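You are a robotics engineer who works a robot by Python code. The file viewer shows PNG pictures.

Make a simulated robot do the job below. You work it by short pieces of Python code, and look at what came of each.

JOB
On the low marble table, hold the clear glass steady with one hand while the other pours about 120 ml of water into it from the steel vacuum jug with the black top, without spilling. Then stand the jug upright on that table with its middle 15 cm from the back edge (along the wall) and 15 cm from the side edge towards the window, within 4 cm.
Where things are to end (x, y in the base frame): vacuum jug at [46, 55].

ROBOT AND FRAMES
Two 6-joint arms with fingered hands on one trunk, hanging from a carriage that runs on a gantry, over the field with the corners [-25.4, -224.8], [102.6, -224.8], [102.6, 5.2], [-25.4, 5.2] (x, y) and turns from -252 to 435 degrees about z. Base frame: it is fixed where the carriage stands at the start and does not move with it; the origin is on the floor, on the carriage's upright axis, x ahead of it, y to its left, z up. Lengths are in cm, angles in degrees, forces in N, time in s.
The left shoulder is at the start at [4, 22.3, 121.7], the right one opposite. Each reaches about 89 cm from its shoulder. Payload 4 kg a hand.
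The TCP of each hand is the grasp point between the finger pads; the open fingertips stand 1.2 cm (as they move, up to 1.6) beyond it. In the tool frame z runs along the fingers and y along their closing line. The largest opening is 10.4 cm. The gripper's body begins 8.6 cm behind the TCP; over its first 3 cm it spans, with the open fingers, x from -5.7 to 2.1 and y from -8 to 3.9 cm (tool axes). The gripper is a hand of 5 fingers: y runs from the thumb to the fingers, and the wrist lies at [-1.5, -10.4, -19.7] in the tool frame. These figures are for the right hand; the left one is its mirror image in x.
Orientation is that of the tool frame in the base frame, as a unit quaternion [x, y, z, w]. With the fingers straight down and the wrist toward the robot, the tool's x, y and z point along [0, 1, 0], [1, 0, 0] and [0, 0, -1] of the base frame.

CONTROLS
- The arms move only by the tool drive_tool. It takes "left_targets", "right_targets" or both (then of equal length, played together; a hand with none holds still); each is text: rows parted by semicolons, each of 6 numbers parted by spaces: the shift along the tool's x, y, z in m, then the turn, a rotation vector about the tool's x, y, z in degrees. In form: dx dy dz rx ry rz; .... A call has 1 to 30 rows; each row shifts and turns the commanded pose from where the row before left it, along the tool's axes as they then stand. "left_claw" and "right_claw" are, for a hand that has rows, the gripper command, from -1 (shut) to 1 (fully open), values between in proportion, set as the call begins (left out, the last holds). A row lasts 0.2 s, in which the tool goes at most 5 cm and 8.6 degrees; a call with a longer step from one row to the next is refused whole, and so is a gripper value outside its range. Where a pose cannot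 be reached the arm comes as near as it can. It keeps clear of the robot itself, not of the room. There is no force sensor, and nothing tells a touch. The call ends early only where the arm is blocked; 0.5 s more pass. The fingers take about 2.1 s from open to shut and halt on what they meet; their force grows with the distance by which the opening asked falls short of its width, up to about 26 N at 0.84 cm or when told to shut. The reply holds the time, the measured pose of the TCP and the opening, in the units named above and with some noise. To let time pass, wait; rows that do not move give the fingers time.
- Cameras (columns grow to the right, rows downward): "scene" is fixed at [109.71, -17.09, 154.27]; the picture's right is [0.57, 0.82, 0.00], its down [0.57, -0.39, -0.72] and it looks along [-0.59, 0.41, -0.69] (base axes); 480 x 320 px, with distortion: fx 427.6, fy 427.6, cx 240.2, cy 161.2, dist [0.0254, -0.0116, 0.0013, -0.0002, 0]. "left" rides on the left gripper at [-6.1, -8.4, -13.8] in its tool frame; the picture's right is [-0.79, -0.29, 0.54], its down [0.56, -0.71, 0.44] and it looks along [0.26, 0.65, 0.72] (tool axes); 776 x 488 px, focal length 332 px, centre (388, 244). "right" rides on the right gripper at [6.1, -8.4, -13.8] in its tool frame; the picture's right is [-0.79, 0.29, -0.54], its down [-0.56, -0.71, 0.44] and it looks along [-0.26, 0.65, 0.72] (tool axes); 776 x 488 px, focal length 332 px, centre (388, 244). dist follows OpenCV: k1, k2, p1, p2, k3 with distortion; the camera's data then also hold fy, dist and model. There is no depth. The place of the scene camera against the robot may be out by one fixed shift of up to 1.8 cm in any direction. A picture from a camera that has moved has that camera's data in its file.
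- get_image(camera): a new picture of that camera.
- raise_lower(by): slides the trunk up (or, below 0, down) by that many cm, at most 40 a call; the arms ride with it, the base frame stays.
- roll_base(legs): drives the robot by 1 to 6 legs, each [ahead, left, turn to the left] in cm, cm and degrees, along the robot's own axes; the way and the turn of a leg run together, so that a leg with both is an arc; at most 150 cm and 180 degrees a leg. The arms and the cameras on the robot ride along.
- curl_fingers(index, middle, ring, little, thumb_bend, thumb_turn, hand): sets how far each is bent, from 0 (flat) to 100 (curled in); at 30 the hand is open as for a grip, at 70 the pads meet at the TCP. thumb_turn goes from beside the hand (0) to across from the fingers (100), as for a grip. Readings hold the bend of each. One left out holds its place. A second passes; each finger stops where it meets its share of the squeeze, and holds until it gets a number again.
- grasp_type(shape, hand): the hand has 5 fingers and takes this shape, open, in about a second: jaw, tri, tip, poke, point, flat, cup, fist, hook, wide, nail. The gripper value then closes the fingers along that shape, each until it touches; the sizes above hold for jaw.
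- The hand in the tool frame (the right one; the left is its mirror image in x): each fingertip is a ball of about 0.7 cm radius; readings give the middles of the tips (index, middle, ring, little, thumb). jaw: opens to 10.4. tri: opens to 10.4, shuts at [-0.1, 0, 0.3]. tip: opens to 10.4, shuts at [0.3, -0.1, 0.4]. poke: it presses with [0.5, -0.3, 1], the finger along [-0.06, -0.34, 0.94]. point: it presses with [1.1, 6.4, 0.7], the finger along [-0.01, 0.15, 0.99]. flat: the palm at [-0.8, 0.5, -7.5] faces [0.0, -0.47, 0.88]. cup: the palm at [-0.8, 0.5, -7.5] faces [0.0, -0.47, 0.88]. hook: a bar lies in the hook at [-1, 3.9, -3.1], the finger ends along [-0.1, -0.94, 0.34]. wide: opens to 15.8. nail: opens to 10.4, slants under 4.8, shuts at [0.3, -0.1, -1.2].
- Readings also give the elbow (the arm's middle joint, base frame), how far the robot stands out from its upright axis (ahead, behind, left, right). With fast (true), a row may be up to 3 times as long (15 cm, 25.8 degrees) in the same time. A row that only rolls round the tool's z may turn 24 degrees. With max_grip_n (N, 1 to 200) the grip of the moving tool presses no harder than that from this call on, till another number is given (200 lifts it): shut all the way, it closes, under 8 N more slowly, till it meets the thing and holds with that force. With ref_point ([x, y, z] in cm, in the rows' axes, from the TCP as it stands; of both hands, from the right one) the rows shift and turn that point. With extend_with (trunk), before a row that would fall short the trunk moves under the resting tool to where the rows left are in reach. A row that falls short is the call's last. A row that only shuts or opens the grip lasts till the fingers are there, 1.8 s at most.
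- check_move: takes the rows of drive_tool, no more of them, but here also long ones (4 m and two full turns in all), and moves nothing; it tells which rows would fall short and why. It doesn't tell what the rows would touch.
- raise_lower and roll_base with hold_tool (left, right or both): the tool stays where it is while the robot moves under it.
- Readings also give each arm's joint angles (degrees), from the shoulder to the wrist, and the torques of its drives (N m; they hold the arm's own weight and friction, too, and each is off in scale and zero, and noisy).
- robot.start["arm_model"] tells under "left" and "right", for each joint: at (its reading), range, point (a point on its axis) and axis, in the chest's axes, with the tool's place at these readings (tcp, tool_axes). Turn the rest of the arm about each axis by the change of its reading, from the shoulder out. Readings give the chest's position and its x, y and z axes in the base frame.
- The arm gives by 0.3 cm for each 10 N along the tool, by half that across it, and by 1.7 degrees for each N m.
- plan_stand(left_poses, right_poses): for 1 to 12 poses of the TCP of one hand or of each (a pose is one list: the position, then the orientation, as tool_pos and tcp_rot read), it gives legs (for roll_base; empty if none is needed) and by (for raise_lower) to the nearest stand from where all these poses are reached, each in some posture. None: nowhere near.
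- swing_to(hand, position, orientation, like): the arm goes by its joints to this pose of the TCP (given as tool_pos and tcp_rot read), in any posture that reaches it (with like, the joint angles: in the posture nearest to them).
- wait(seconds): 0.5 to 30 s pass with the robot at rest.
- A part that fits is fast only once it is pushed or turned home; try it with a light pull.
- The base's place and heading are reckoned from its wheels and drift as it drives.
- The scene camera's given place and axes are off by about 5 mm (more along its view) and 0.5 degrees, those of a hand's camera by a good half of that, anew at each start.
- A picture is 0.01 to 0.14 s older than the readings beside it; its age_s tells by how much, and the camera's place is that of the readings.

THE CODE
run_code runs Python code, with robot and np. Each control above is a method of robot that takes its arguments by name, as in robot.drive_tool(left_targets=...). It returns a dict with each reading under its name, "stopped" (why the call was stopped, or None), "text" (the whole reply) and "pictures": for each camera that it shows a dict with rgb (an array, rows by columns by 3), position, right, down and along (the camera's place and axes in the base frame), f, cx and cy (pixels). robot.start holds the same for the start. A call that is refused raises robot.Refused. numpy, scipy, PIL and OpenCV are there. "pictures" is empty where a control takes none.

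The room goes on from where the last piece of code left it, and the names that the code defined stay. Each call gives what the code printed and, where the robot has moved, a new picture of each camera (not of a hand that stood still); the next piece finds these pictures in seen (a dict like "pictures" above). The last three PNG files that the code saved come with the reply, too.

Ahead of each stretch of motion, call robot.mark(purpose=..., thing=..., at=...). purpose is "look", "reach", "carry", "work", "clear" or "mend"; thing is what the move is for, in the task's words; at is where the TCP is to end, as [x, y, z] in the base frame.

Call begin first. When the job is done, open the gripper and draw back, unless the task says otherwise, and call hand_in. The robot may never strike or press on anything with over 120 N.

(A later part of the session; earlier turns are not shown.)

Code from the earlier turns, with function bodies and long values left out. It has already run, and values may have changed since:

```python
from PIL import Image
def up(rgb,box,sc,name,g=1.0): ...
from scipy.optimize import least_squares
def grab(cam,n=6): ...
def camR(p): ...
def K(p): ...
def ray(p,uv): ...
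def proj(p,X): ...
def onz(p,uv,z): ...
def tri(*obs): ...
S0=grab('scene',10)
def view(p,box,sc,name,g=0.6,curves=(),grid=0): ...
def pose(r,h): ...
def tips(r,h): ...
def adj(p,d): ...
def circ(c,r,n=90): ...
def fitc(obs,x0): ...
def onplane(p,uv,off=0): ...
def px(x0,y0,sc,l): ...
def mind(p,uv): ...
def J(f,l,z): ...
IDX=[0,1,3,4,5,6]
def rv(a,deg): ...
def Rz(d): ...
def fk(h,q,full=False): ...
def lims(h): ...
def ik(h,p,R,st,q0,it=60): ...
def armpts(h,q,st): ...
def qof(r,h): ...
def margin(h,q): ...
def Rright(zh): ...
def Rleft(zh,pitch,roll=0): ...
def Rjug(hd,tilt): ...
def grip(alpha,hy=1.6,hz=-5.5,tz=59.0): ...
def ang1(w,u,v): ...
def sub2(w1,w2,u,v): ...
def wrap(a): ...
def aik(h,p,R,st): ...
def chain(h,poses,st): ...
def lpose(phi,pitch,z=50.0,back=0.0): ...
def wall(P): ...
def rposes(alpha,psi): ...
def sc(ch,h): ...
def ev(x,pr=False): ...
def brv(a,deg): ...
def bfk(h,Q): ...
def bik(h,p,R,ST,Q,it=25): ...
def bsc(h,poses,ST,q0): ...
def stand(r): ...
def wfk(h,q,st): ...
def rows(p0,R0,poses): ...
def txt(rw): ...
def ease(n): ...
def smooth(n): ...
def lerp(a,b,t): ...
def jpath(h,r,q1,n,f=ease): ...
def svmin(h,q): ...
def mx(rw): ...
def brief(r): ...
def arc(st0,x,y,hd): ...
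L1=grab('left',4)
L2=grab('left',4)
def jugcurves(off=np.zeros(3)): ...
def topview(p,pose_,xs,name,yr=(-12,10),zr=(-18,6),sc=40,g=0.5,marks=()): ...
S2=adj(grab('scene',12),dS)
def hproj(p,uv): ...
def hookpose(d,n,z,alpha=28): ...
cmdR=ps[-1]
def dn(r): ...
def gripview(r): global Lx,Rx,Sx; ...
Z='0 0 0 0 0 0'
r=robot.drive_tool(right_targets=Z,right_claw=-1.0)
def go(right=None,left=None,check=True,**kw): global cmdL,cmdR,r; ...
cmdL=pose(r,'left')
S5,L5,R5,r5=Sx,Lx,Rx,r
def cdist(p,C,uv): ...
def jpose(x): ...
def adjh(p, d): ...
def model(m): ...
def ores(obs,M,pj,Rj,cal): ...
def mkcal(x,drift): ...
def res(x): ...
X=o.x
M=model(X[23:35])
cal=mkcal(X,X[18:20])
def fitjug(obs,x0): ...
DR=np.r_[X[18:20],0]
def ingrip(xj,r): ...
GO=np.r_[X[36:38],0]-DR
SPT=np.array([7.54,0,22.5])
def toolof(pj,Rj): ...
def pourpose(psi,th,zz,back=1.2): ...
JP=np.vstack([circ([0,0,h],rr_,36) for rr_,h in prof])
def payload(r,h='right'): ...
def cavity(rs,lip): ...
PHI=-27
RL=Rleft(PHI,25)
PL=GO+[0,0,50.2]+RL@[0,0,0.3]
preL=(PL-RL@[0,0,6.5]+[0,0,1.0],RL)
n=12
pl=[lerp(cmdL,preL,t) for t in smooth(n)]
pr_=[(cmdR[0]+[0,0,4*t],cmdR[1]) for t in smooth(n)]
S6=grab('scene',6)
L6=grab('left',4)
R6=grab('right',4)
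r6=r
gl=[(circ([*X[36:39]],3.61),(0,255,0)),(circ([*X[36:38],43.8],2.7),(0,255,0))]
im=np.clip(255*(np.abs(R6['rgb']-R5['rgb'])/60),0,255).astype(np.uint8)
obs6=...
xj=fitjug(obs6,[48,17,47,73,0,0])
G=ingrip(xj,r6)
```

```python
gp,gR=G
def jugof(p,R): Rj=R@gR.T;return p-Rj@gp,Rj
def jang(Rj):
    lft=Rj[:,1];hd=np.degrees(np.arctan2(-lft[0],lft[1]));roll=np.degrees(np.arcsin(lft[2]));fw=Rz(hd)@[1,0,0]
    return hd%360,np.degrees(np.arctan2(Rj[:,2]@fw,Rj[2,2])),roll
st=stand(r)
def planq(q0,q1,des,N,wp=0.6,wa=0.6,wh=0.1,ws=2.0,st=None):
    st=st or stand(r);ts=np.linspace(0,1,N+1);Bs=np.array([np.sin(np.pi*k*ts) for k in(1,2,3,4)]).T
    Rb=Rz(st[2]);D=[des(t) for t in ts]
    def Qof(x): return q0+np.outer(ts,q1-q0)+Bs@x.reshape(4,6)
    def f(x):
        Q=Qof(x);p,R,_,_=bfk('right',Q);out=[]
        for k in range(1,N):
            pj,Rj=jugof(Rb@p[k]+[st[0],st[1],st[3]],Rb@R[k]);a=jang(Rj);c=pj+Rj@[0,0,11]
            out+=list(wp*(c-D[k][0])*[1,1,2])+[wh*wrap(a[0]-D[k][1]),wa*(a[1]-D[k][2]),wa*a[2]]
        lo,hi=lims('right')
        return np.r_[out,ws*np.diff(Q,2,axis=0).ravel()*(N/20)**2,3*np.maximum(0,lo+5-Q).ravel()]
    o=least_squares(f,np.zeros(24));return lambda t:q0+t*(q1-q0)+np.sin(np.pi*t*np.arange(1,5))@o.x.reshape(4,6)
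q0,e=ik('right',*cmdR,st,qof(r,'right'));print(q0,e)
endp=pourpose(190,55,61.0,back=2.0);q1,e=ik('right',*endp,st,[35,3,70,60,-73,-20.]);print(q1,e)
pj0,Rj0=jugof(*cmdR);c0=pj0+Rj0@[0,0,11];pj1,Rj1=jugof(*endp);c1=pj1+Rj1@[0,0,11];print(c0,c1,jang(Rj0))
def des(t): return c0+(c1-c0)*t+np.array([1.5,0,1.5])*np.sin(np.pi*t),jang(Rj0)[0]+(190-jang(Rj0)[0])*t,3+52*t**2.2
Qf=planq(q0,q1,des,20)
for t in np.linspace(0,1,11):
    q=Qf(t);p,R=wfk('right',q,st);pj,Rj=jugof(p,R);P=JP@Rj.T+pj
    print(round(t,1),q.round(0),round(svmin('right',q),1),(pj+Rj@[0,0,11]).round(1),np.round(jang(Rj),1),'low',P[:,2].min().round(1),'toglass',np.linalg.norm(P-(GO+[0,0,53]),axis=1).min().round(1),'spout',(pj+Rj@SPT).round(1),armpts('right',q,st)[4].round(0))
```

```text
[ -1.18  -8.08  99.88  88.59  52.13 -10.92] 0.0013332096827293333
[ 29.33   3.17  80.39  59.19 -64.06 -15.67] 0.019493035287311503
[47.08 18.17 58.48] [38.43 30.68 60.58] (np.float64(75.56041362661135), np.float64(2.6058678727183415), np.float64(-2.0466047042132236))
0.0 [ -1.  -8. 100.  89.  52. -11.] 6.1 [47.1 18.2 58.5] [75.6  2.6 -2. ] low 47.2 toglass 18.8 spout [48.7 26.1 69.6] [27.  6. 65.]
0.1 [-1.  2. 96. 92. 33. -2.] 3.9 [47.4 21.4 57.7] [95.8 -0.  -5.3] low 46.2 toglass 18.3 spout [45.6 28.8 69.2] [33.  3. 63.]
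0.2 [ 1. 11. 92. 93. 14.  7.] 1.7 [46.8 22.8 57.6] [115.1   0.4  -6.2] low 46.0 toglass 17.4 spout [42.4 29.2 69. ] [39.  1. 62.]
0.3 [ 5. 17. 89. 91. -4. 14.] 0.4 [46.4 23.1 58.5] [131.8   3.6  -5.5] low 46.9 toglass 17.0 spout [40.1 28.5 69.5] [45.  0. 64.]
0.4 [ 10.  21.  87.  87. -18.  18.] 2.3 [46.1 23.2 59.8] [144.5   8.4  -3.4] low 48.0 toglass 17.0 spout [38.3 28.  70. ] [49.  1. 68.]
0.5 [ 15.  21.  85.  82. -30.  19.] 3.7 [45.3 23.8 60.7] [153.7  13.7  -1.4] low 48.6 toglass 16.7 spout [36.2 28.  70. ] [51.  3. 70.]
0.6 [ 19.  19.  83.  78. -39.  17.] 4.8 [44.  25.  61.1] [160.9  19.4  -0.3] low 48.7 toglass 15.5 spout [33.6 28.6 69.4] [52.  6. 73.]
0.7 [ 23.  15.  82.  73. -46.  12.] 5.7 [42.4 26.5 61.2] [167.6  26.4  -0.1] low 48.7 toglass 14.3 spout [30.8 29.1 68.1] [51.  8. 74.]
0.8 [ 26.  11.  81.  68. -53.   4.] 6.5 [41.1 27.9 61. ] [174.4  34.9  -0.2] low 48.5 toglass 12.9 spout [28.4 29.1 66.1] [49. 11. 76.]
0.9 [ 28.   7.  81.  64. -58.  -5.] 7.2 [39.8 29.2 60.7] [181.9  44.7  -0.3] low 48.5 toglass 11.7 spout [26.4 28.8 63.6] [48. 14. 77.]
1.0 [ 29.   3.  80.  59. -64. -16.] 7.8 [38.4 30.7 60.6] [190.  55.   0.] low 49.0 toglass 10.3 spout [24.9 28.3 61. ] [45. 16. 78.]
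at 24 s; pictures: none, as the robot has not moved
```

```python
Qf=planq(q0,q1,des,20,wp=0.4,wa=1.2,wh=0.05)
for t in np.linspace(0,1,11):
    q=Qf(t);p,R=wfk('right',q,st);pj,Rj=jugof(p,R);P=JP@Rj.T+pj
    print(round(t,1),q.round(0),round(svmin('right',q),1),(pj+Rj@[0,0,11]).round(1),np.round(jang(Rj),1),'low',P[:,2].min().round(1),'toglass',np.linalg.norm(P-(GO+[0,0,53]),axis=1).min().round(1))
n=24
pr_=[wfk('right',Qf(0.6*t),st) for t in smooth(n)]
pl=[lerp(cmdL,(PL,RL),min(1,t)) for t in np.r_[smooth(12),np.ones(n-12)]]
print(mx(rows(*cmdR,pr_)));print(robot.check_move(right_targets=txt(rows(*cmdR,pr_)),left_targets=txt(rows(*cmdL,pl)))['text'])
```

```text
0.0 [ -1.  -8. 100.  89.  52. -11.] 6.1 [47.1 18.2 58.5] [75.6  2.6 -2. ] low 47.2 toglass 18.8
0.1 [ 2.  2. 91. 95. 30. -4.] 3.6 [46.8 22.8 55. ] [98.8  2.6 -2.5] low 43.6 toglass 17.3
0.2 [ 6. 12. 84. 99.  8.  2.] 1.2 [47. 24. 54.] [119.    3.1  -1.8] low 42.6 toglass 17.3
0.3 [ 11.  19.  79.  99. -11.   8.] 1.2 [47.7 23.8 55.9] [136.1   5.5  -1.5] low 44.4 toglass 18.0
0.4 [ 16.  23.  77.  96. -27.  10.] 3.1 [47.7 23.3 58.6] [149.9   9.8  -0.8] low 46.8 toglass 18.5
0.5 [ 21.  23.  76.  91. -39.  11.] 4.4 [46.4 23.7 60.5] [160.4  14.5  -0.1] low 48.4 toglass 17.7
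0.6 [ 24.  20.  76.  86. -47.   8.] 5.3 [44.2 24.8 61.3] [168.5  19.7   0. ] low 49.0 toglass 15.8
0.7 [ 27.  17.  76.  81. -53.   5.] 6.0 [42.2 26.2 61.3] [174.9  26.4  -0. ] low 48.8 toglass 14.1
0.8 [ 28.  13.  77.  74. -58.  -1.] 6.6 [40.8 27.6 60.9] [180.2  34.9  -0. ] low 48.4 toglass 12.6
0.9 [ 29.   8.  79.  67. -61.  -8.] 7.2 [39.6 29.  60.6] [185.1  44.7  -0. ] low 48.3 toglass 11.5
1.0 [ 29.   3.  80.  59. -64. -16.] 7.8 [38.4 30.7 60.6] [190.  55.   0.] low 49.0 toglass 10.3
(np.float64(1.5326129121102607), np.float64(6.682812040536794))
every row is in reach
left fingertips at the last pose, as now bent (base frame): [[26.3, 32.7, 50.9], [25.6, 33.2, 48.9], [24.5, 33.7, 47.2], [21.9, 34.6, 45.8], [20.5, 22.5, 49.9]]
right fingertips at the last pose, as now bent (base frame): [[49.8, 23.8, 72.2], [51.2, 23.6, 71.0], [51.9, 23.2, 69.4], [52.4, 23.3, 67.8], [52.3, 28.9, 75.9]]
at 24 s; pictures: scene
```

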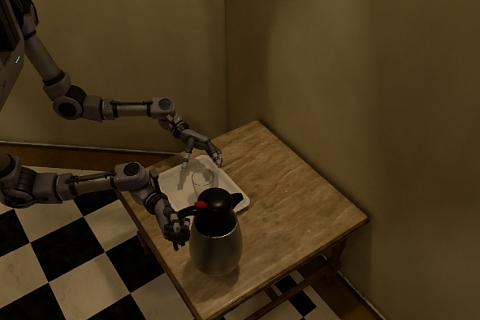

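```python
def des(t): return c0+(c1-c0)*t+np.array([1.5,0,1.5])*np.sin(np.pi*t)+[0,0,1.0*np.sin(np.pi*min(1,2*t))],jang(Rj0)[0]+(190-jang(Rj0)[0])*t,3+52*t**2.2
Qf=planq(q0,q1,des,20,wp=0.7,wa=0.6,wh=0.05)
low=[]
for t in np.linspace(0,1,21):
    q=Qf(t);p,R=wfk('right',q,st);pj,Rj=jugof(p,R);P=JP@Rj.T+pj;low.append(P[:,2].min())
    print(round(t,2),q.round(0),round(svmin('right',q),1),(pj+Rj@[0,0,11]).round(1),np.round(jang(Rj),1),'low',P[:,2].min().round(1),'toglass',np.linalg.norm(P-(GO+[0,0,53]),axis=1).min().round(1))
assert min(low)>46.2
n=26
pr_=[wfk('right',Qf(0.6*t),st) for t in smooth(n)]
pl=[lerp(cmdL,(PL,RL),min(1,t)) for t in np.r_[smooth(12),np.ones(n-12)]]
print(mx(rows(*cmdR,pr_)))
robot.mark(purpose='carry',thing='steel vacuum jug',at=pr_[-1][0].round(1).tolist())
go(right=pr_,left=pl);brief(r);dn(r)
S7=grab('scene',6);L7=grab('left',4);R7=grab('right',4);r7=r
def jugov(p,R):
    pj,Rj=jugof(p+DR,R);f=lambda A:np.atleast_2d(A)@Rj.T+pj
    return [(f(M['ring']),(0,255,0)),(f(M['seam']),(0,255,0)),(f([M['lev'],M['htip'],M['spL'],M['spR']]),(0,255,255))]
view(cal('L',L7),(250,0,776,488),2,'a.png',0.6,gl+jugov(*pose(r,'right')),grid=20)
view(cal('R',R7),(140,200,560,488),3,'b.png',0.4,jugov(*pose(r,'right')),grid=20)
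```

```text
0.0 [ -1.  -8. 100.  89.  52. -11.] 6.1 [47.1 18.2 58.5] [75.6  2.6 -2. ] low 47.2 toglass 18.8
0.05 [-1. -2. 98. 91. 41. -6.] 4.9 [47.7 20.3 58.5] [87.3  0.4 -4.6] low 47.1 toglass 18.9
0.1 [-1.  4. 96. 93. 30. -1.] 3.6 [47.6 21.8 58.5] [98.8 -0.5 -6.2] low 46.9 toglass 18.5
0.15 [ 0.  9. 94. 95. 19.  4.] 2.4 [47.2 22.6 58.6] [110.   -0.4  -6.9] low 47.0 toglass 17.9
0.2 [ 2. 14. 93. 95.  9.  8.] 1.2 [46.7 22.9 58.9] [120.3   0.4  -6.9] low 47.3 toglass 17.3
0.25 [ 4. 18. 91. 95. -1. 11.] 0.0 [46.3 22.9 59.4] [129.7   2.   -6.3] low 47.7 toglass 16.9
0.3 [  6.  20.  89.  94. -10.  14.] 1.1 [46.  22.8 59.9] [137.7   4.   -5.3] low 48.3 toglass 16.7
0.35 [  9.  22.  88.  93. -18.  16.] 2.1 [45.8 22.7 60.4] [144.5   6.4  -4. ] low 48.7 toglass 16.7
0.4 [ 11.  23.  86.  91. -25.  17.] 3.0 [45.6 22.7 60.8] [150.1   8.9  -2.7] low 49.0 toglass 16.7
0.45 [ 14.  23.  85.  89. -30.  17.] 3.7 [45.2 22.9 61.1] [154.6  11.4  -1.5] low 49.1 toglass 16.6
0.5 [ 17.  22.  83.  86. -35.  17.] 4.3 [44.8 23.4 61.2] [158.5  14.   -0.7] low 49.1 toglass 16.3
0.55 [ 19.  21.  82.  84. -40.  15.] 4.8 [44.1 24.1 61.2] [161.9  16.7  -0.1] low 49.0 toglass 15.7
0.6 [ 21.  19.  81.  81. -43.  14.] 5.2 [43.4 24.8 61.2] [165.1  19.6   0.2] low 48.9 toglass 15.1
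0.65 [ 23.  17.  81.  79. -46.  11.] 5.5 [42.7 25.7 61.2] [168.1  22.9   0.2] low 48.7 toglass 14.4
0.7 [ 24.  15.  80.  76. -49.   9.] 5.9 [42.  26.5 61.2] [171.   26.5   0.1] low 48.7 toglass 13.9
0.75 [ 26.  14.  80.  73. -52.   5.] 6.2 [41.4 27.2 61.1] [174.   30.6  -0.1] low 48.6 toglass 13.3
0.8 [ 27.  12.  80.  71. -55.   2.] 6.5 [40.9 27.9 61.1] [177.   35.1  -0.2] low 48.6 toglass 12.7
0.85 [ 28.  10.  80.  68. -57.  -2.] 6.8 [40.3 28.6 60.9] [180.1  39.8  -0.3] low 48.5 toglass 12.2
0.9 [ 28.   8.  80.  65. -60.  -6.] 7.2 [39.7 29.3 60.8] [183.3  44.8  -0.3] low 48.5 toglass 11.7
0.95 [ 29.   5.  80.  62. -62. -11.] 7.5 [39.1 30.  60.6] [186.6  49.9  -0.2] low 48.7 toglass 10.9
1.0 [ 29.   3.  80.  59. -64. -16.] 7.8 [38.4 30.7 60.6] [190.  55.   0.] low 49.0 toglass 10.3
(np.float64(0.9544078628893158), np.float64(6.54353105612807))
t 29.6 stopped None stand [ -6.08 -18.97  61.03 103.46]
left [23.04, 27.93, 50.04] [0.199, 0.821, -0.124, 0.521] w 10.38 q [14.2, -10.3, 0.0, 65.1, 61.9, -43.2, -10.0] tq [9.8, -2.82, 1.98, 6.67, 0.32, 0.23, 0.22]
right [46.24, 27.46, 70.29] [0.274, 0.747, 0.275, -0.539] w 0.06 q [20.7, 19.2, 0.0, 82.1, 80.5, -42.8, 14.8] tq [23.42, 5.79, 0.12, 12.94, 1.92, 1.47, 0.79]
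bend [96.0, 100.0, 100.0, 96.0, 82.0, 14.0] w 0.06
[[ 0.57 -0.81 -5.11 -3.12 -4.13]
 [-1.   -0.18 -5.85 -2.91 -5.08]
 [-2.74 -0.1  -6.13 -2.97 -5.37]
 [-4.39  0.27 -6.25 -2.7  -5.65]
 [ 3.89  5.21 -4.41  2.53 -6.34]]
at 30 s; pictures: scene, right, left, a.png, b.png
```

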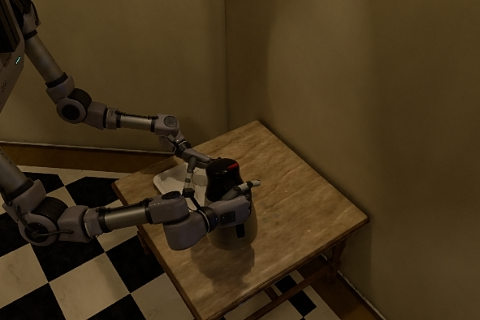

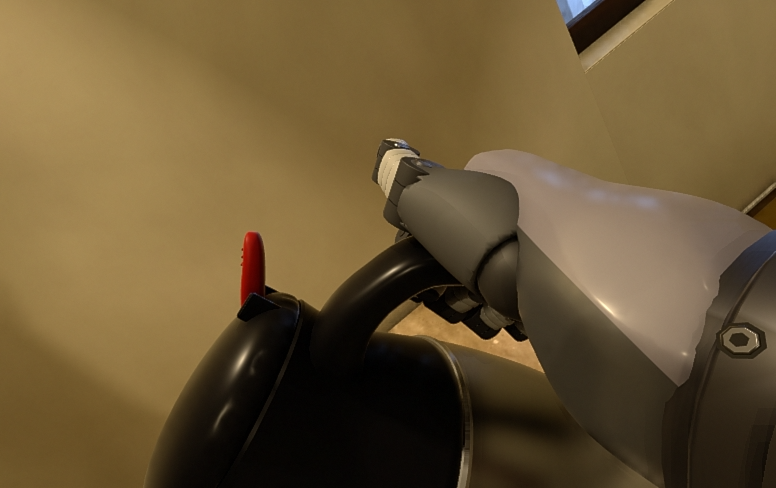

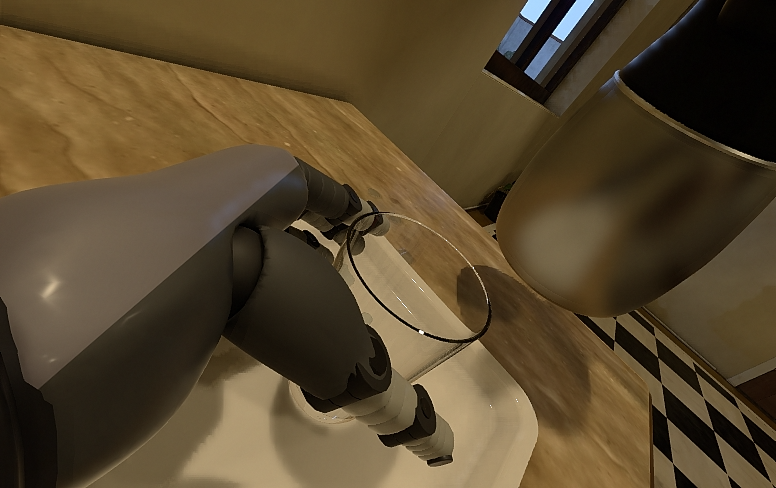

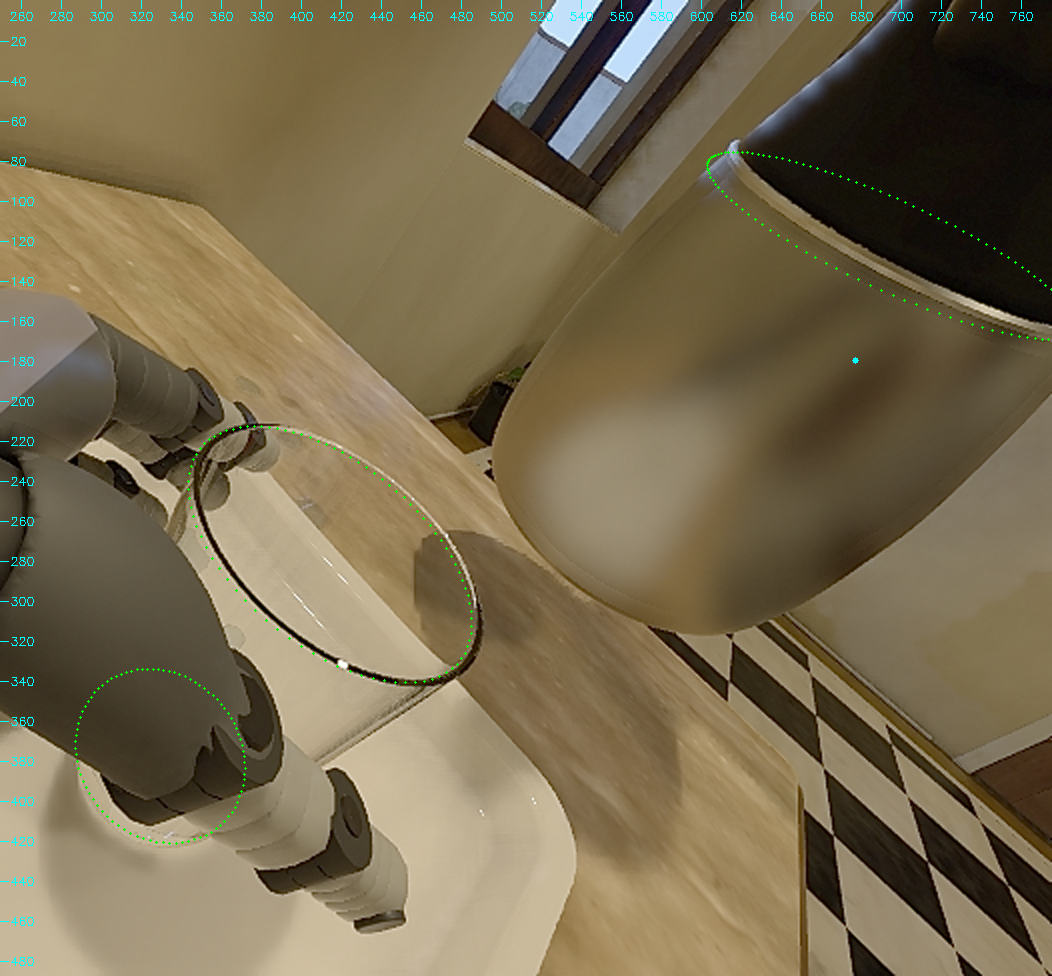

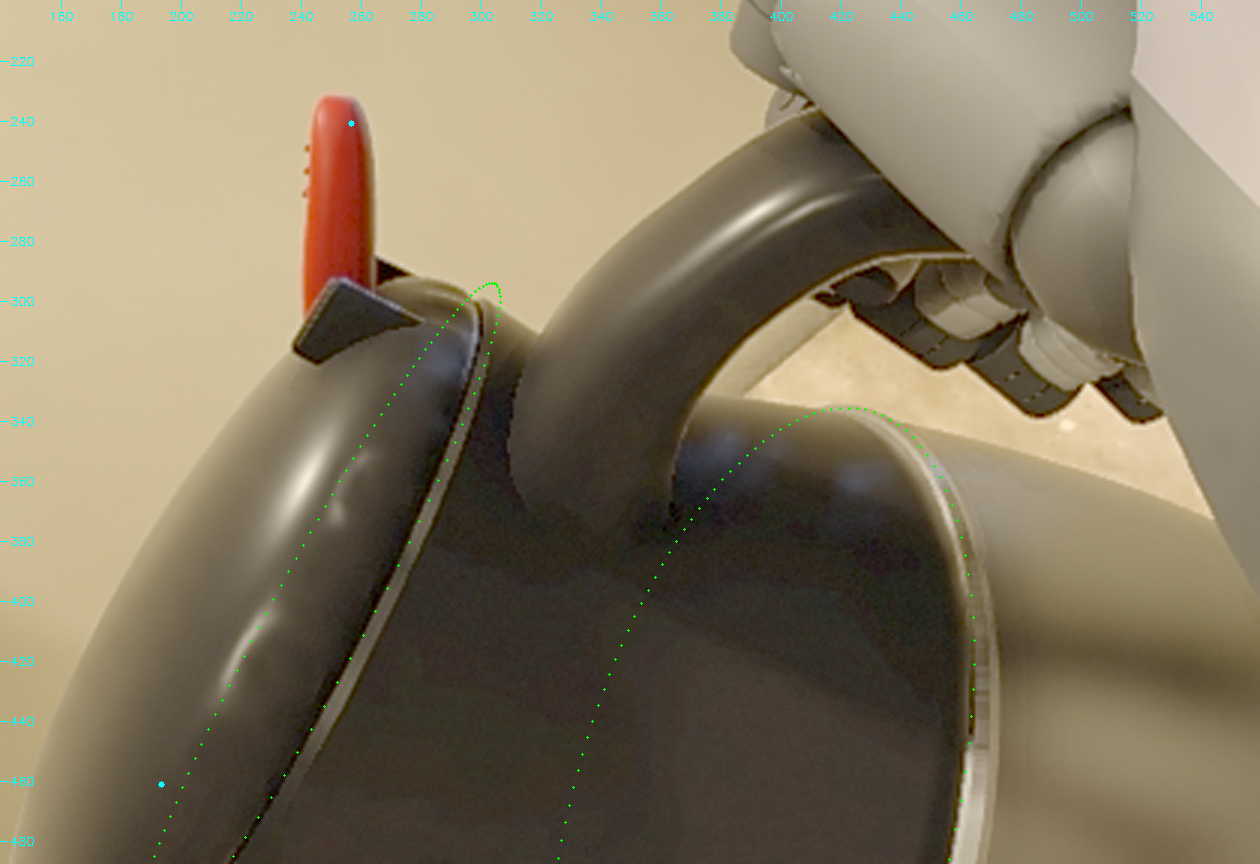

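```python
robot.mark(purpose='reach',thing='clear glass',at=PL.round(1).tolist())
r=robot.drive_tool(left_targets=Z,left_claw=0.16);brief(r);print(r['left_bend'],r['left_fingertips']);dn(r)
L8=grab('left',4);r8=r
view(cal('L',L8),(230,150,560,450),3,'a.png',0.6,gl,grid=20)
T8=tips(r,'left');print(np.linalg.norm(T8[:,:2]-GO[:2],axis=1),T8[:,2])
```

```text
t 31.3 stopped None stand [ -6.07 -18.98  61.03 103.46]
left [23.05, 27.92, 50.03] [0.199, 0.821, -0.124, 0.52] w 5.94 q [14.2, -10.3, 0.0, 65.1, 61.9, -43.3, -10.0] tq [10.06, -3.23, 2.07, 6.61, 0.29, 0.22, 0.24]
right [46.28, 27.44, 70.3] [0.274, 0.747, 0.275, -0.539] w 0.06 q [20.7, 19.2, 0.0, 82.1, 80.5, -42.8, 14.8] tq [22.89, 6.7, -0.33, 12.71, 2.03, 1.43, 0.76]
[46.0, 46.0, 47.0, 50.0, 48.0, 100.0] [[-0.86, 3.85, 0.42], [1.01, 3.88, 0.4], [2.92, 3.68, -0.03], [5.01, 3.43, -1.16], [-0.03, -3.5, 0.3]]
bend [96.0, 100.0, 100.0, 96.0, 82.0, 14.0] w 0.06
[[ 0.57 -0.81 -5.11 -3.12 -4.13]
 [-1.   -0.18 -5.85 -2.91 -5.08]
 [-2.74 -0.1  -6.13 -2.97 -5.37]
 [-4.39  0.27 -6.25 -2.7  -5.65]
 [ 3.89  5.21 -4.41  2.53 -6.34]]
[3.98 3.92 3.9  4.64 3.49] [50.64 48.96 47.42 46.01 49.92]
at 31 s; pictures: scene, left, a.png
```

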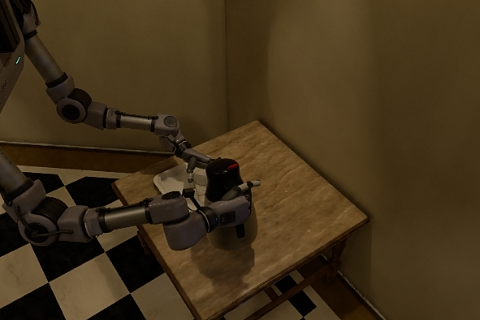

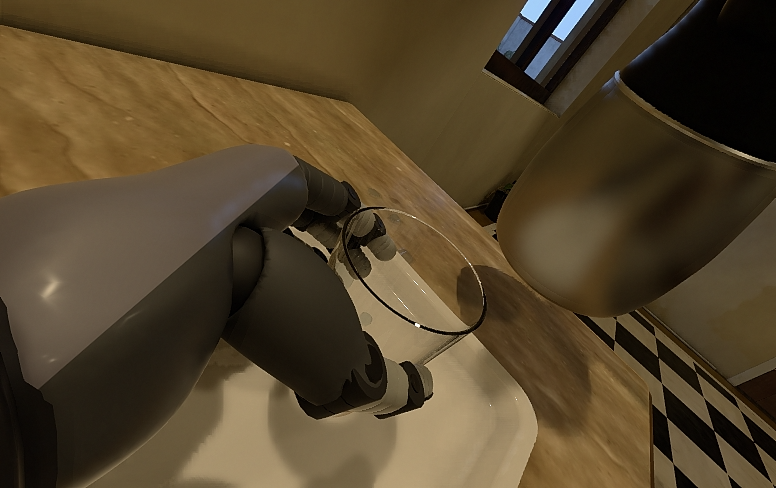

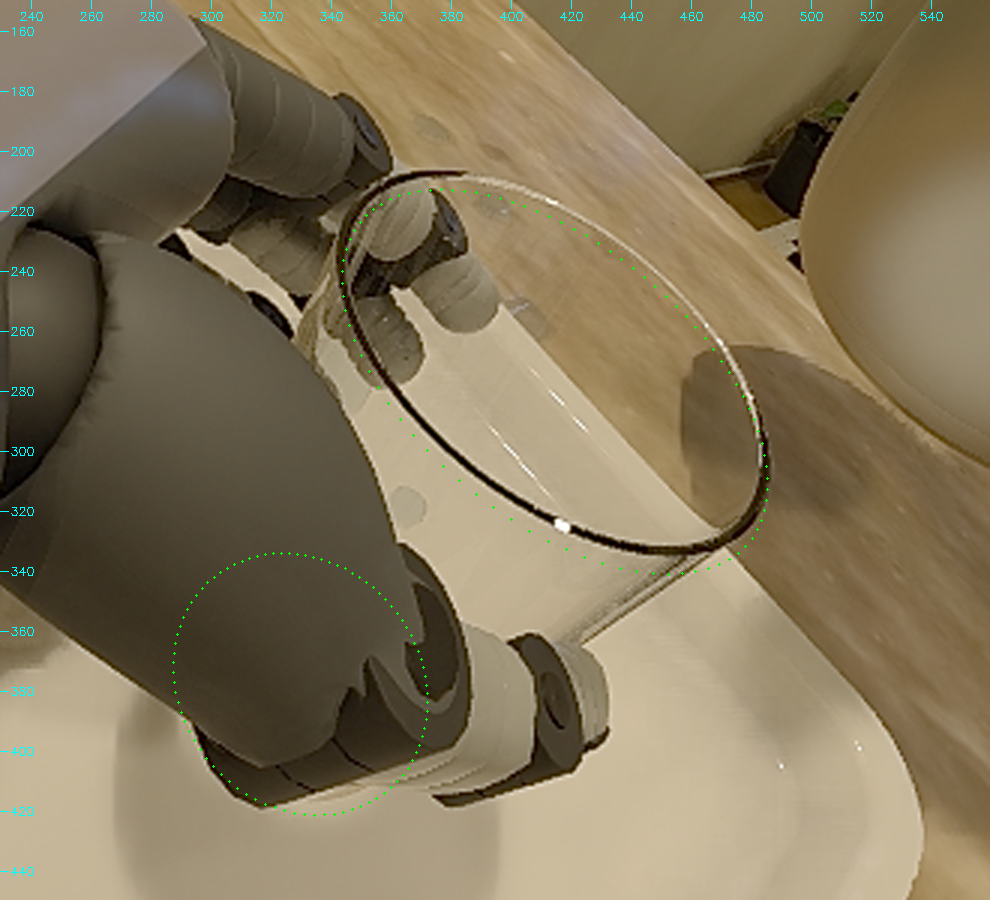

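```python
def fitrim(p,uv,x0):
    o=least_squares(lambda g:cdist(p,circ([g[0],g[1],g[2]],3.61,120),np.array(uv)),x0);return o.x,np.std(o.fun)
rim8=px(230,150,3,[(343,260),(355,210),(390,180),(440,173),(550,202),(650,265),(720,345),(760,430),(762,495),(730,538),(670,551),(562,526),(470,467),(395,390),(355,320)])
g8,sd=fitrim(cal('L',L8),rim8,[22.7,27.9,53.5]);print(g8,sd)
rim7=px(250,0,2,[(197,490),(207,450),(235,428),(270,425),(350,455),(420,510),(470,580),(480,630),(460,672),(420,684),(343,664),(270,612),(220,550)])
g7,sd=fitrim(cal('L',L7),rim7,[22.7,27.9,53.5]);print(g7,sd)
rim6=px(250,150,3,[(482,440),(495,392),(545,372),(630,396),(720,470),(775,560),(783,630),(760,680),(715,688),(630,660),(540,580),(495,500)])
g6,sd=fitrim(cal('L',L6),rim6,[22.7,27.9,53.5]);print(g6,sd)
def sil(p,uv,c):
    o,v=ray(p,uv);t=-((o[:2]-c[:2])@v[:2])/(v[:2]@v[:2]);Y=o+t*v;return np.linalg.norm(Y[:2]-c[:2]).round(2),Y[2].round(1)
view(cal('L',L6),(360,260,530,430),7,'a.png',0.8,grid=20)
view(cal('L',L7),(270,200,500,440),5,'b.png',0.8,grid=20)
view(cal('L',L1),(300,400,440,488),8,'c.png',0.8,grid=20)
```

```text
[22.77 28.08 53.7 ] 0.327406359545281
[22.79 27.75 53.65] 0.7304963988399498
[22.62 27.8  53.66] 0.49609310488461345
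at 31 s; pictures: a.png, b.png, c.png
```

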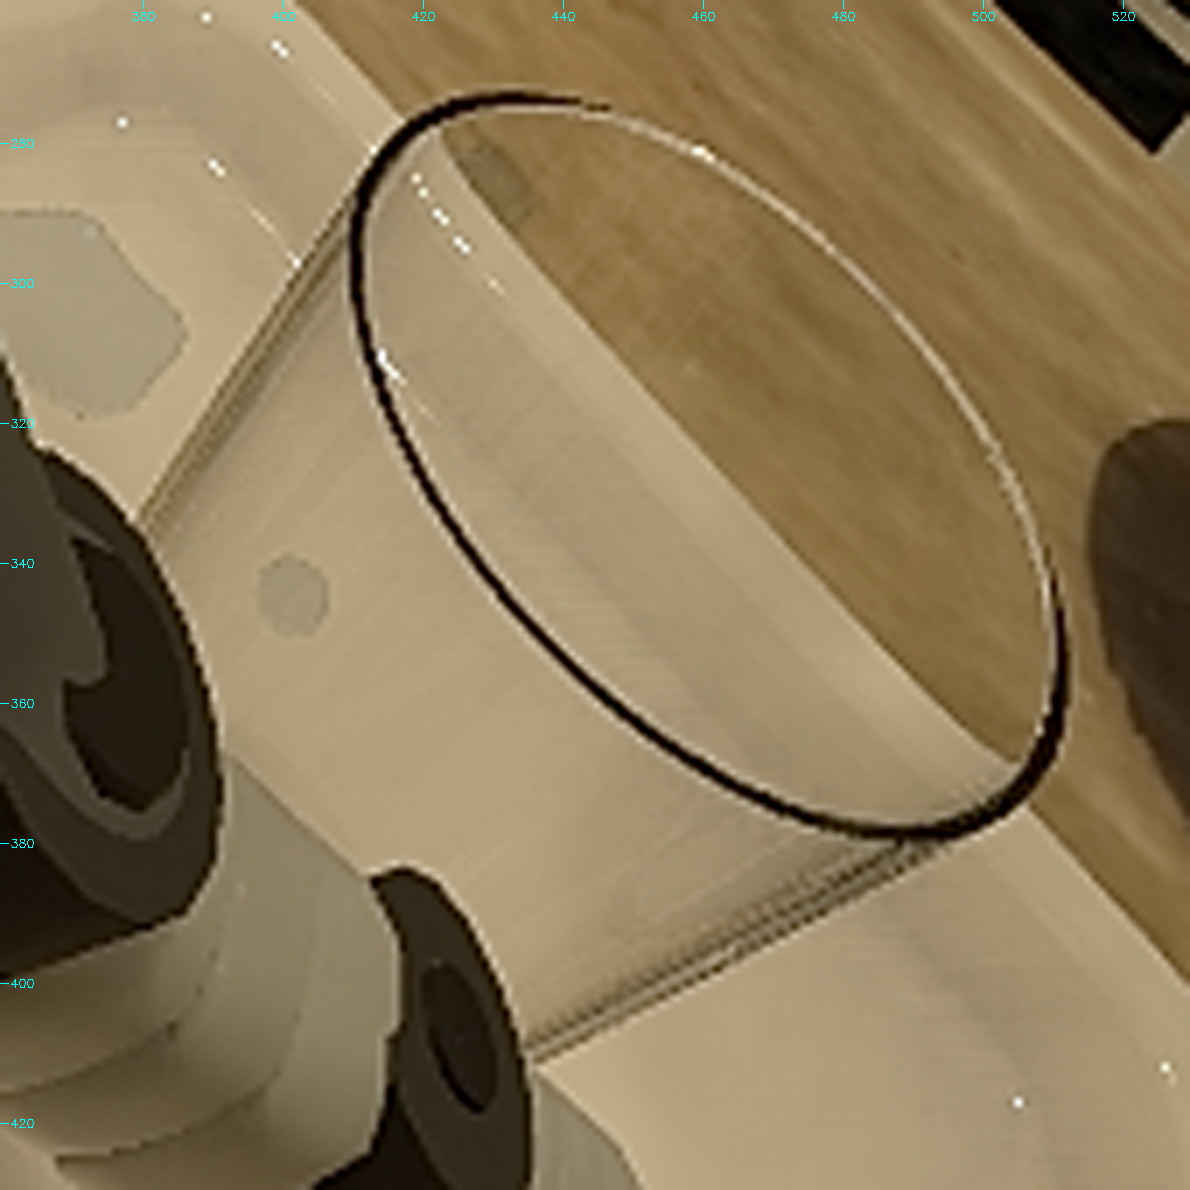

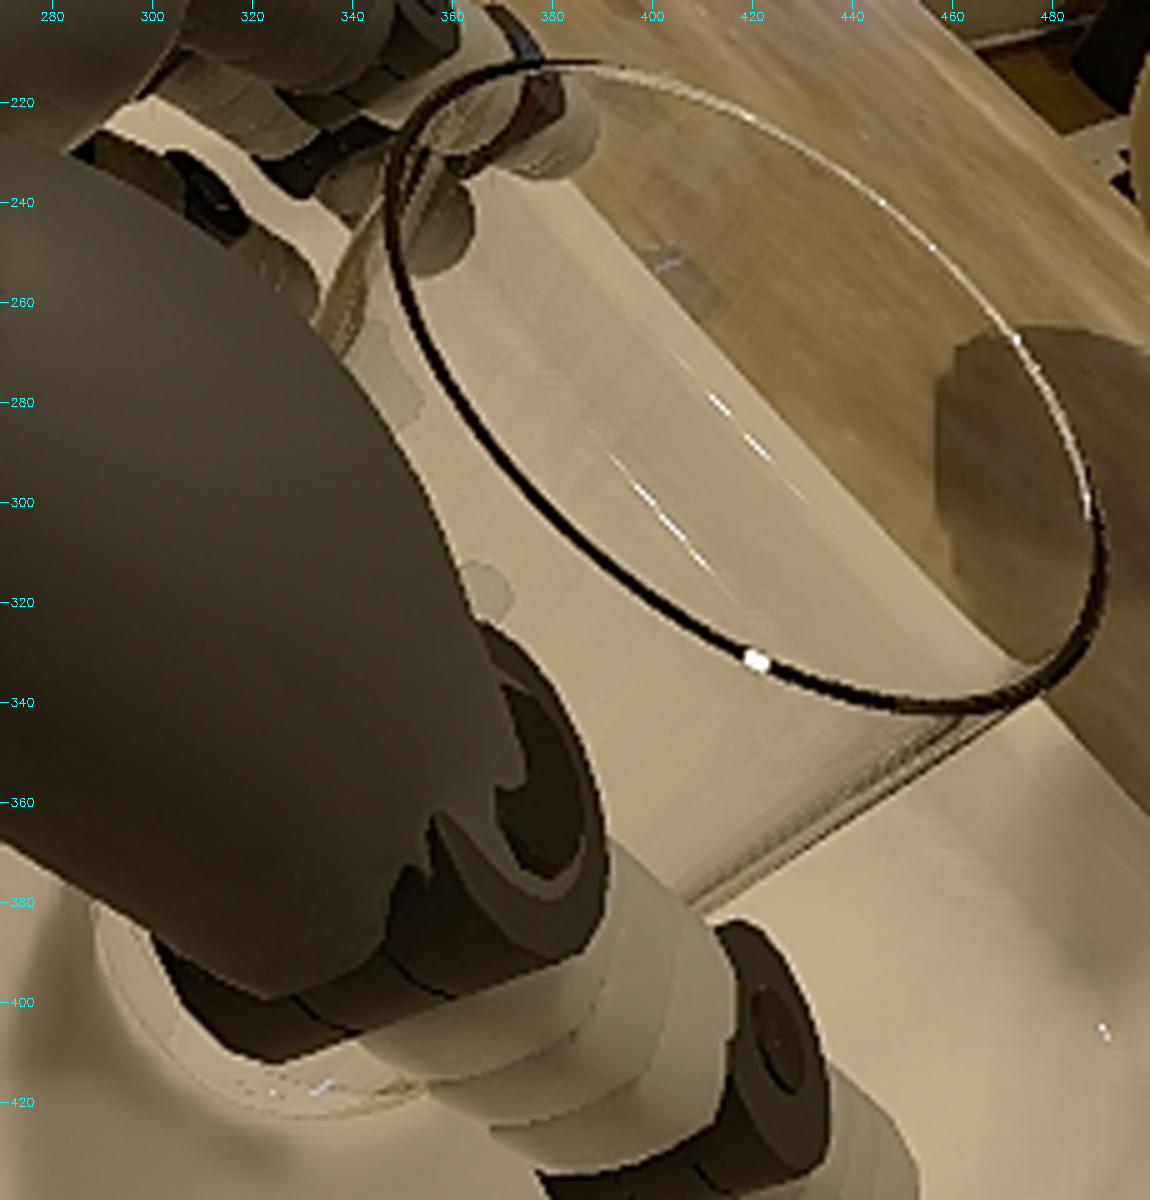

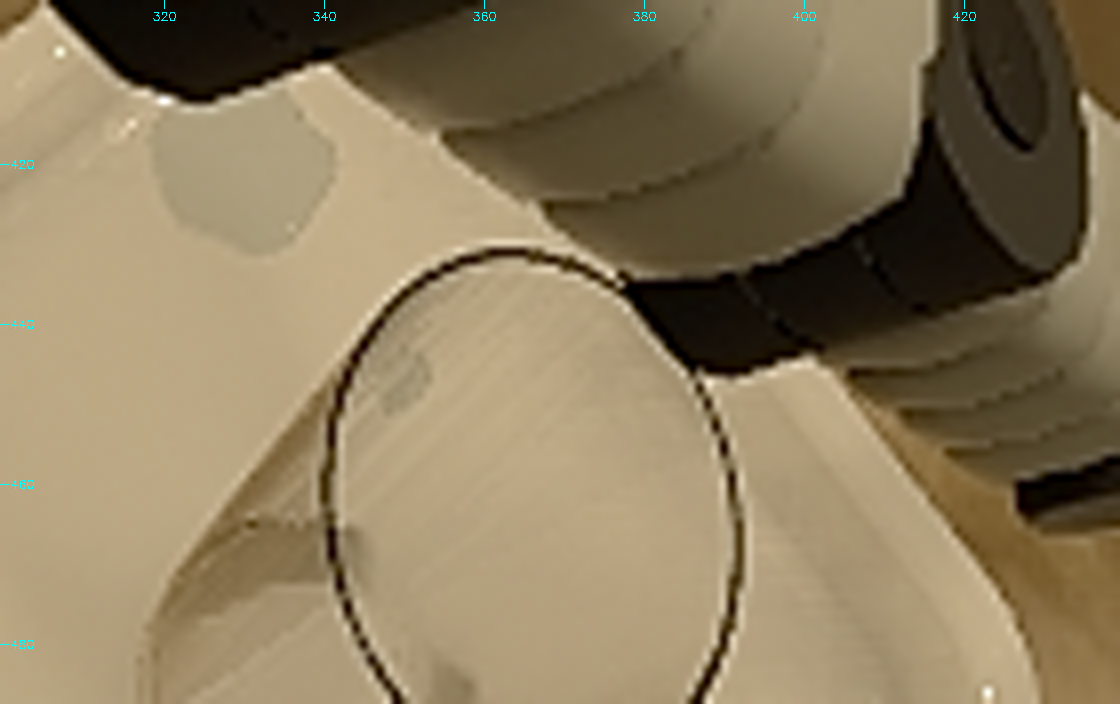

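```python
c6=cal('L',L6);c7=cal('L',L7)
print([sil(c6,u,g6) for u in px(360,260,7,[(345,205),(280,295),(200,415),(135,518),(940,848),(800,922),(660,998),(538,1064)])])
print([sil(c7,u,g7) for u in px(270,200,5,[(385,195),(312,325),(1010,712),(900,787),(800,852),(705,913)])])
for z in(43.2,43.5,43.8): print(z,[np.linalg.norm(onz(c7,u,z)[:2]-g7[:2]).round(2) for u in px(270,200,5,[(90,905),(105,980),(150,1045),(220,1095),(310,1117),(400,1107)])])
c1=cal('L',L1);g1,_=fitrim(c1,px(300,400,8,[(325,480),(350,360),(420,275),(510,250),(620,285),(700,385),(740,530),(725,640),(700,700),(400,700),(345,600)]),[22.7,27.9,53.5]);print(g1)
print([sil(c1,u,g1) for u in px(300,400,8,[(320,390),(250,470),(175,570),(143,630)])])
c2=cal('L',L2);print([sil(c2,u,X[36:39]) for u in px(300,150,3,[(500,885),(462,903)])])
view(c2,(365,355,500,480),8,'a.png',0.9,grid=10)
view(cal('S',dict(S2,**{k:S0[k] for k in('position','right','down','along')})),(180,160,225,212),20,'b.png',0.9,[(circ([*X[36:38],43.3],2.6,30),(0,255,0)),(circ(X[36:39],3.61,30),(0,255,0))],grid=10)
```

```text
[(np.float64(3.6), np.float64(52.9)), (np.float64(3.53), np.float64(51.6)), (np.float64(3.38), np.float64(49.8)), (np.float64(3.21), np.float64(48.2)), (np.float64(3.57), np.float64(52.9)), (np.float64(3.41), np.float64(51.3)), (np.float64(3.24), np.float64(49.4)), (np.float64(3.08), np.float64(47.6))]
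[(np.float64(3.55), np.float64(52.9)), (np.float64(3.51), np.float64(51.2)), (np.float64(3.61), np.float64(53.0)), (np.float64(3.49), np.float64(51.6)), (np.float64(3.35), np.float64(50.1)), (np.float64(3.19), np.float64(48.6))]
43.2 [np.float64(2.64), np.float64(2.66), np.float64(2.6), np.float64(2.54), np.float64(2.5), np.float64(2.6)]
43.5 [np.float64(2.75), np.float64(2.8), np.float64(2.76), np.float64(2.69), np.float64(2.62), np.float64(2.65)]
43.8 [np.float64(2.86), np.float64(2.95), np.float64(2.92), np.float64(2.85), np.float64(2.75), np.float64(2.71)]
[22.34 28.19 54.09]
[(np.float64(3.3), np.float64(50.4)), (np.float64(3.07), np.float64(47.0)), (np.float64(2.62), np.float64(42.9)), (np.float64(2.19), np.float64(40.6))]
[(np.float64(3.6), np.float64(52.5)), (np.float64(3.5), np.float64(50.6))]
at 31 s; pictures: a.png, b.png
```

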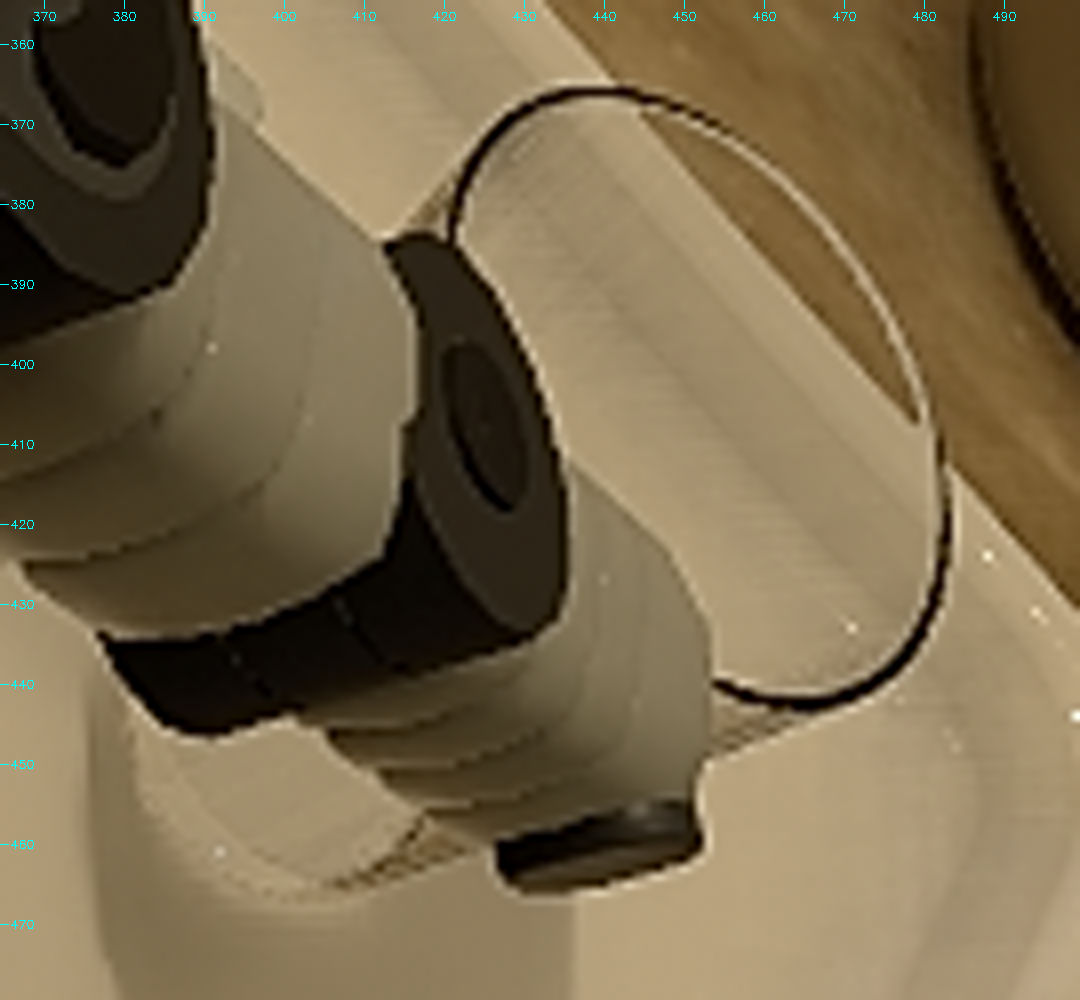

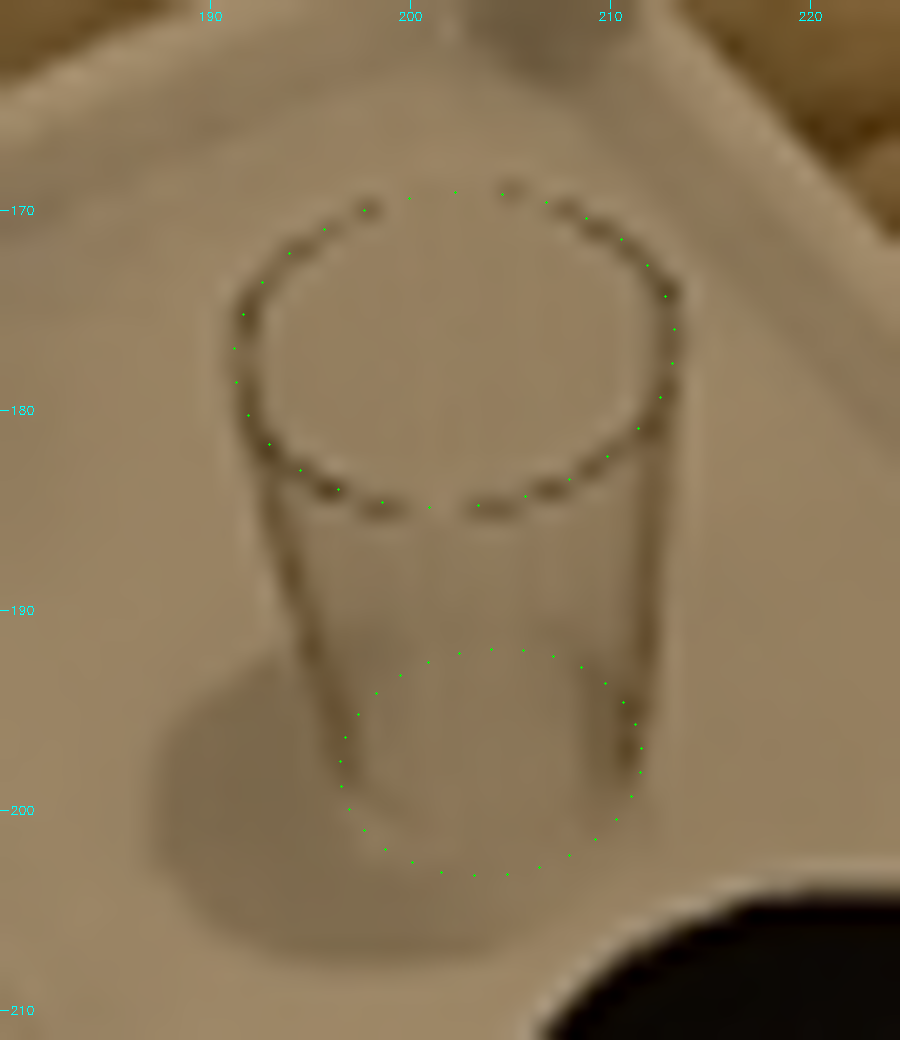

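```python
n=20
pr_=[wfk('right',Qf(0.6+0.4*t),st) for t in smooth(n)]
robot.mark(purpose='work',thing='pour water from the vacuum jug into the glass',at=pr_[-1][0].round(1).tolist())
go(right=pr_,left=[cmdL]*n,left_claw=0.06);brief(r);dn(r);print(r['left_bend'],r['left_fingertips'])
S9=grab('scene',6);L9=grab('left',4);R9=grab('right',4);r9=r
def glov(g,levels=()):
    return [(circ(g,3.61),(0,255,0))]+[(circ([g[0],g[1],z],3.53-0.093*(g[2]-z),50),c) for z,c in levels]
view(cal('L',L9),(300,0,776,400),3,'a.png',0.5,glov(g8)+jugov(*pose(r,'right')),grid=20)
view(cal('R',R9),(140,200,560,488),3,'b.png',0.4,jugov(*pose(r,'right')),grid=20)
view(cal('S',S9),(150,120,290,260),7,'c.png',0.45,jugov(*pose(r,'right')),grid=10)
```

```text
t 35.8 stopped None stand [ -6.07 -18.99  61.03 103.46]
left [23.06, 27.91, 50.02] [0.199, 0.82, -0.124, 0.522] w 5.89 q [14.2, -10.3, 0.0, 65.0, 62.0, -43.2, -10.1] tq [9.88, -3.13, 2.26, 6.78, 0.37, 0.26, 0.26]
right [34.46, 33.16, 69.14] [0.022, 0.92, 0.216, -0.325] w 0.06 q [29.5, 3.4, 0.0, 80.7, 59.2, -64.2, -15.2] tq [25.83, 0.32, -0.19, 12.56, 1.68, 1.64, -0.12]
bend [97.0, 100.0, 100.0, 96.0, 78.0, 13.0] w 0.06
[[ 0.58 -0.72 -5.4  -3.17 -4.43]
 [-0.97 -0.14 -5.97 -2.93 -5.21]
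 [-2.73 -0.19 -6.32 -3.14 -5.49]
 [-4.39  0.27 -6.25 -2.7  -5.65]
 [ 4.93  4.74 -4.21  2.21 -5.95]]
[46.0, 46.0, 48.0, 51.0, 49.0, 99.0] [[-0.9, 3.81, 0.4], [0.96, 3.84, 0.38], [2.89, 3.69, -0.07], [4.99, 3.25, -1.23], [-0.03, -3.5, 0.3]]
at 36 s; pictures: scene, right, a.png, b.png, c.png
```

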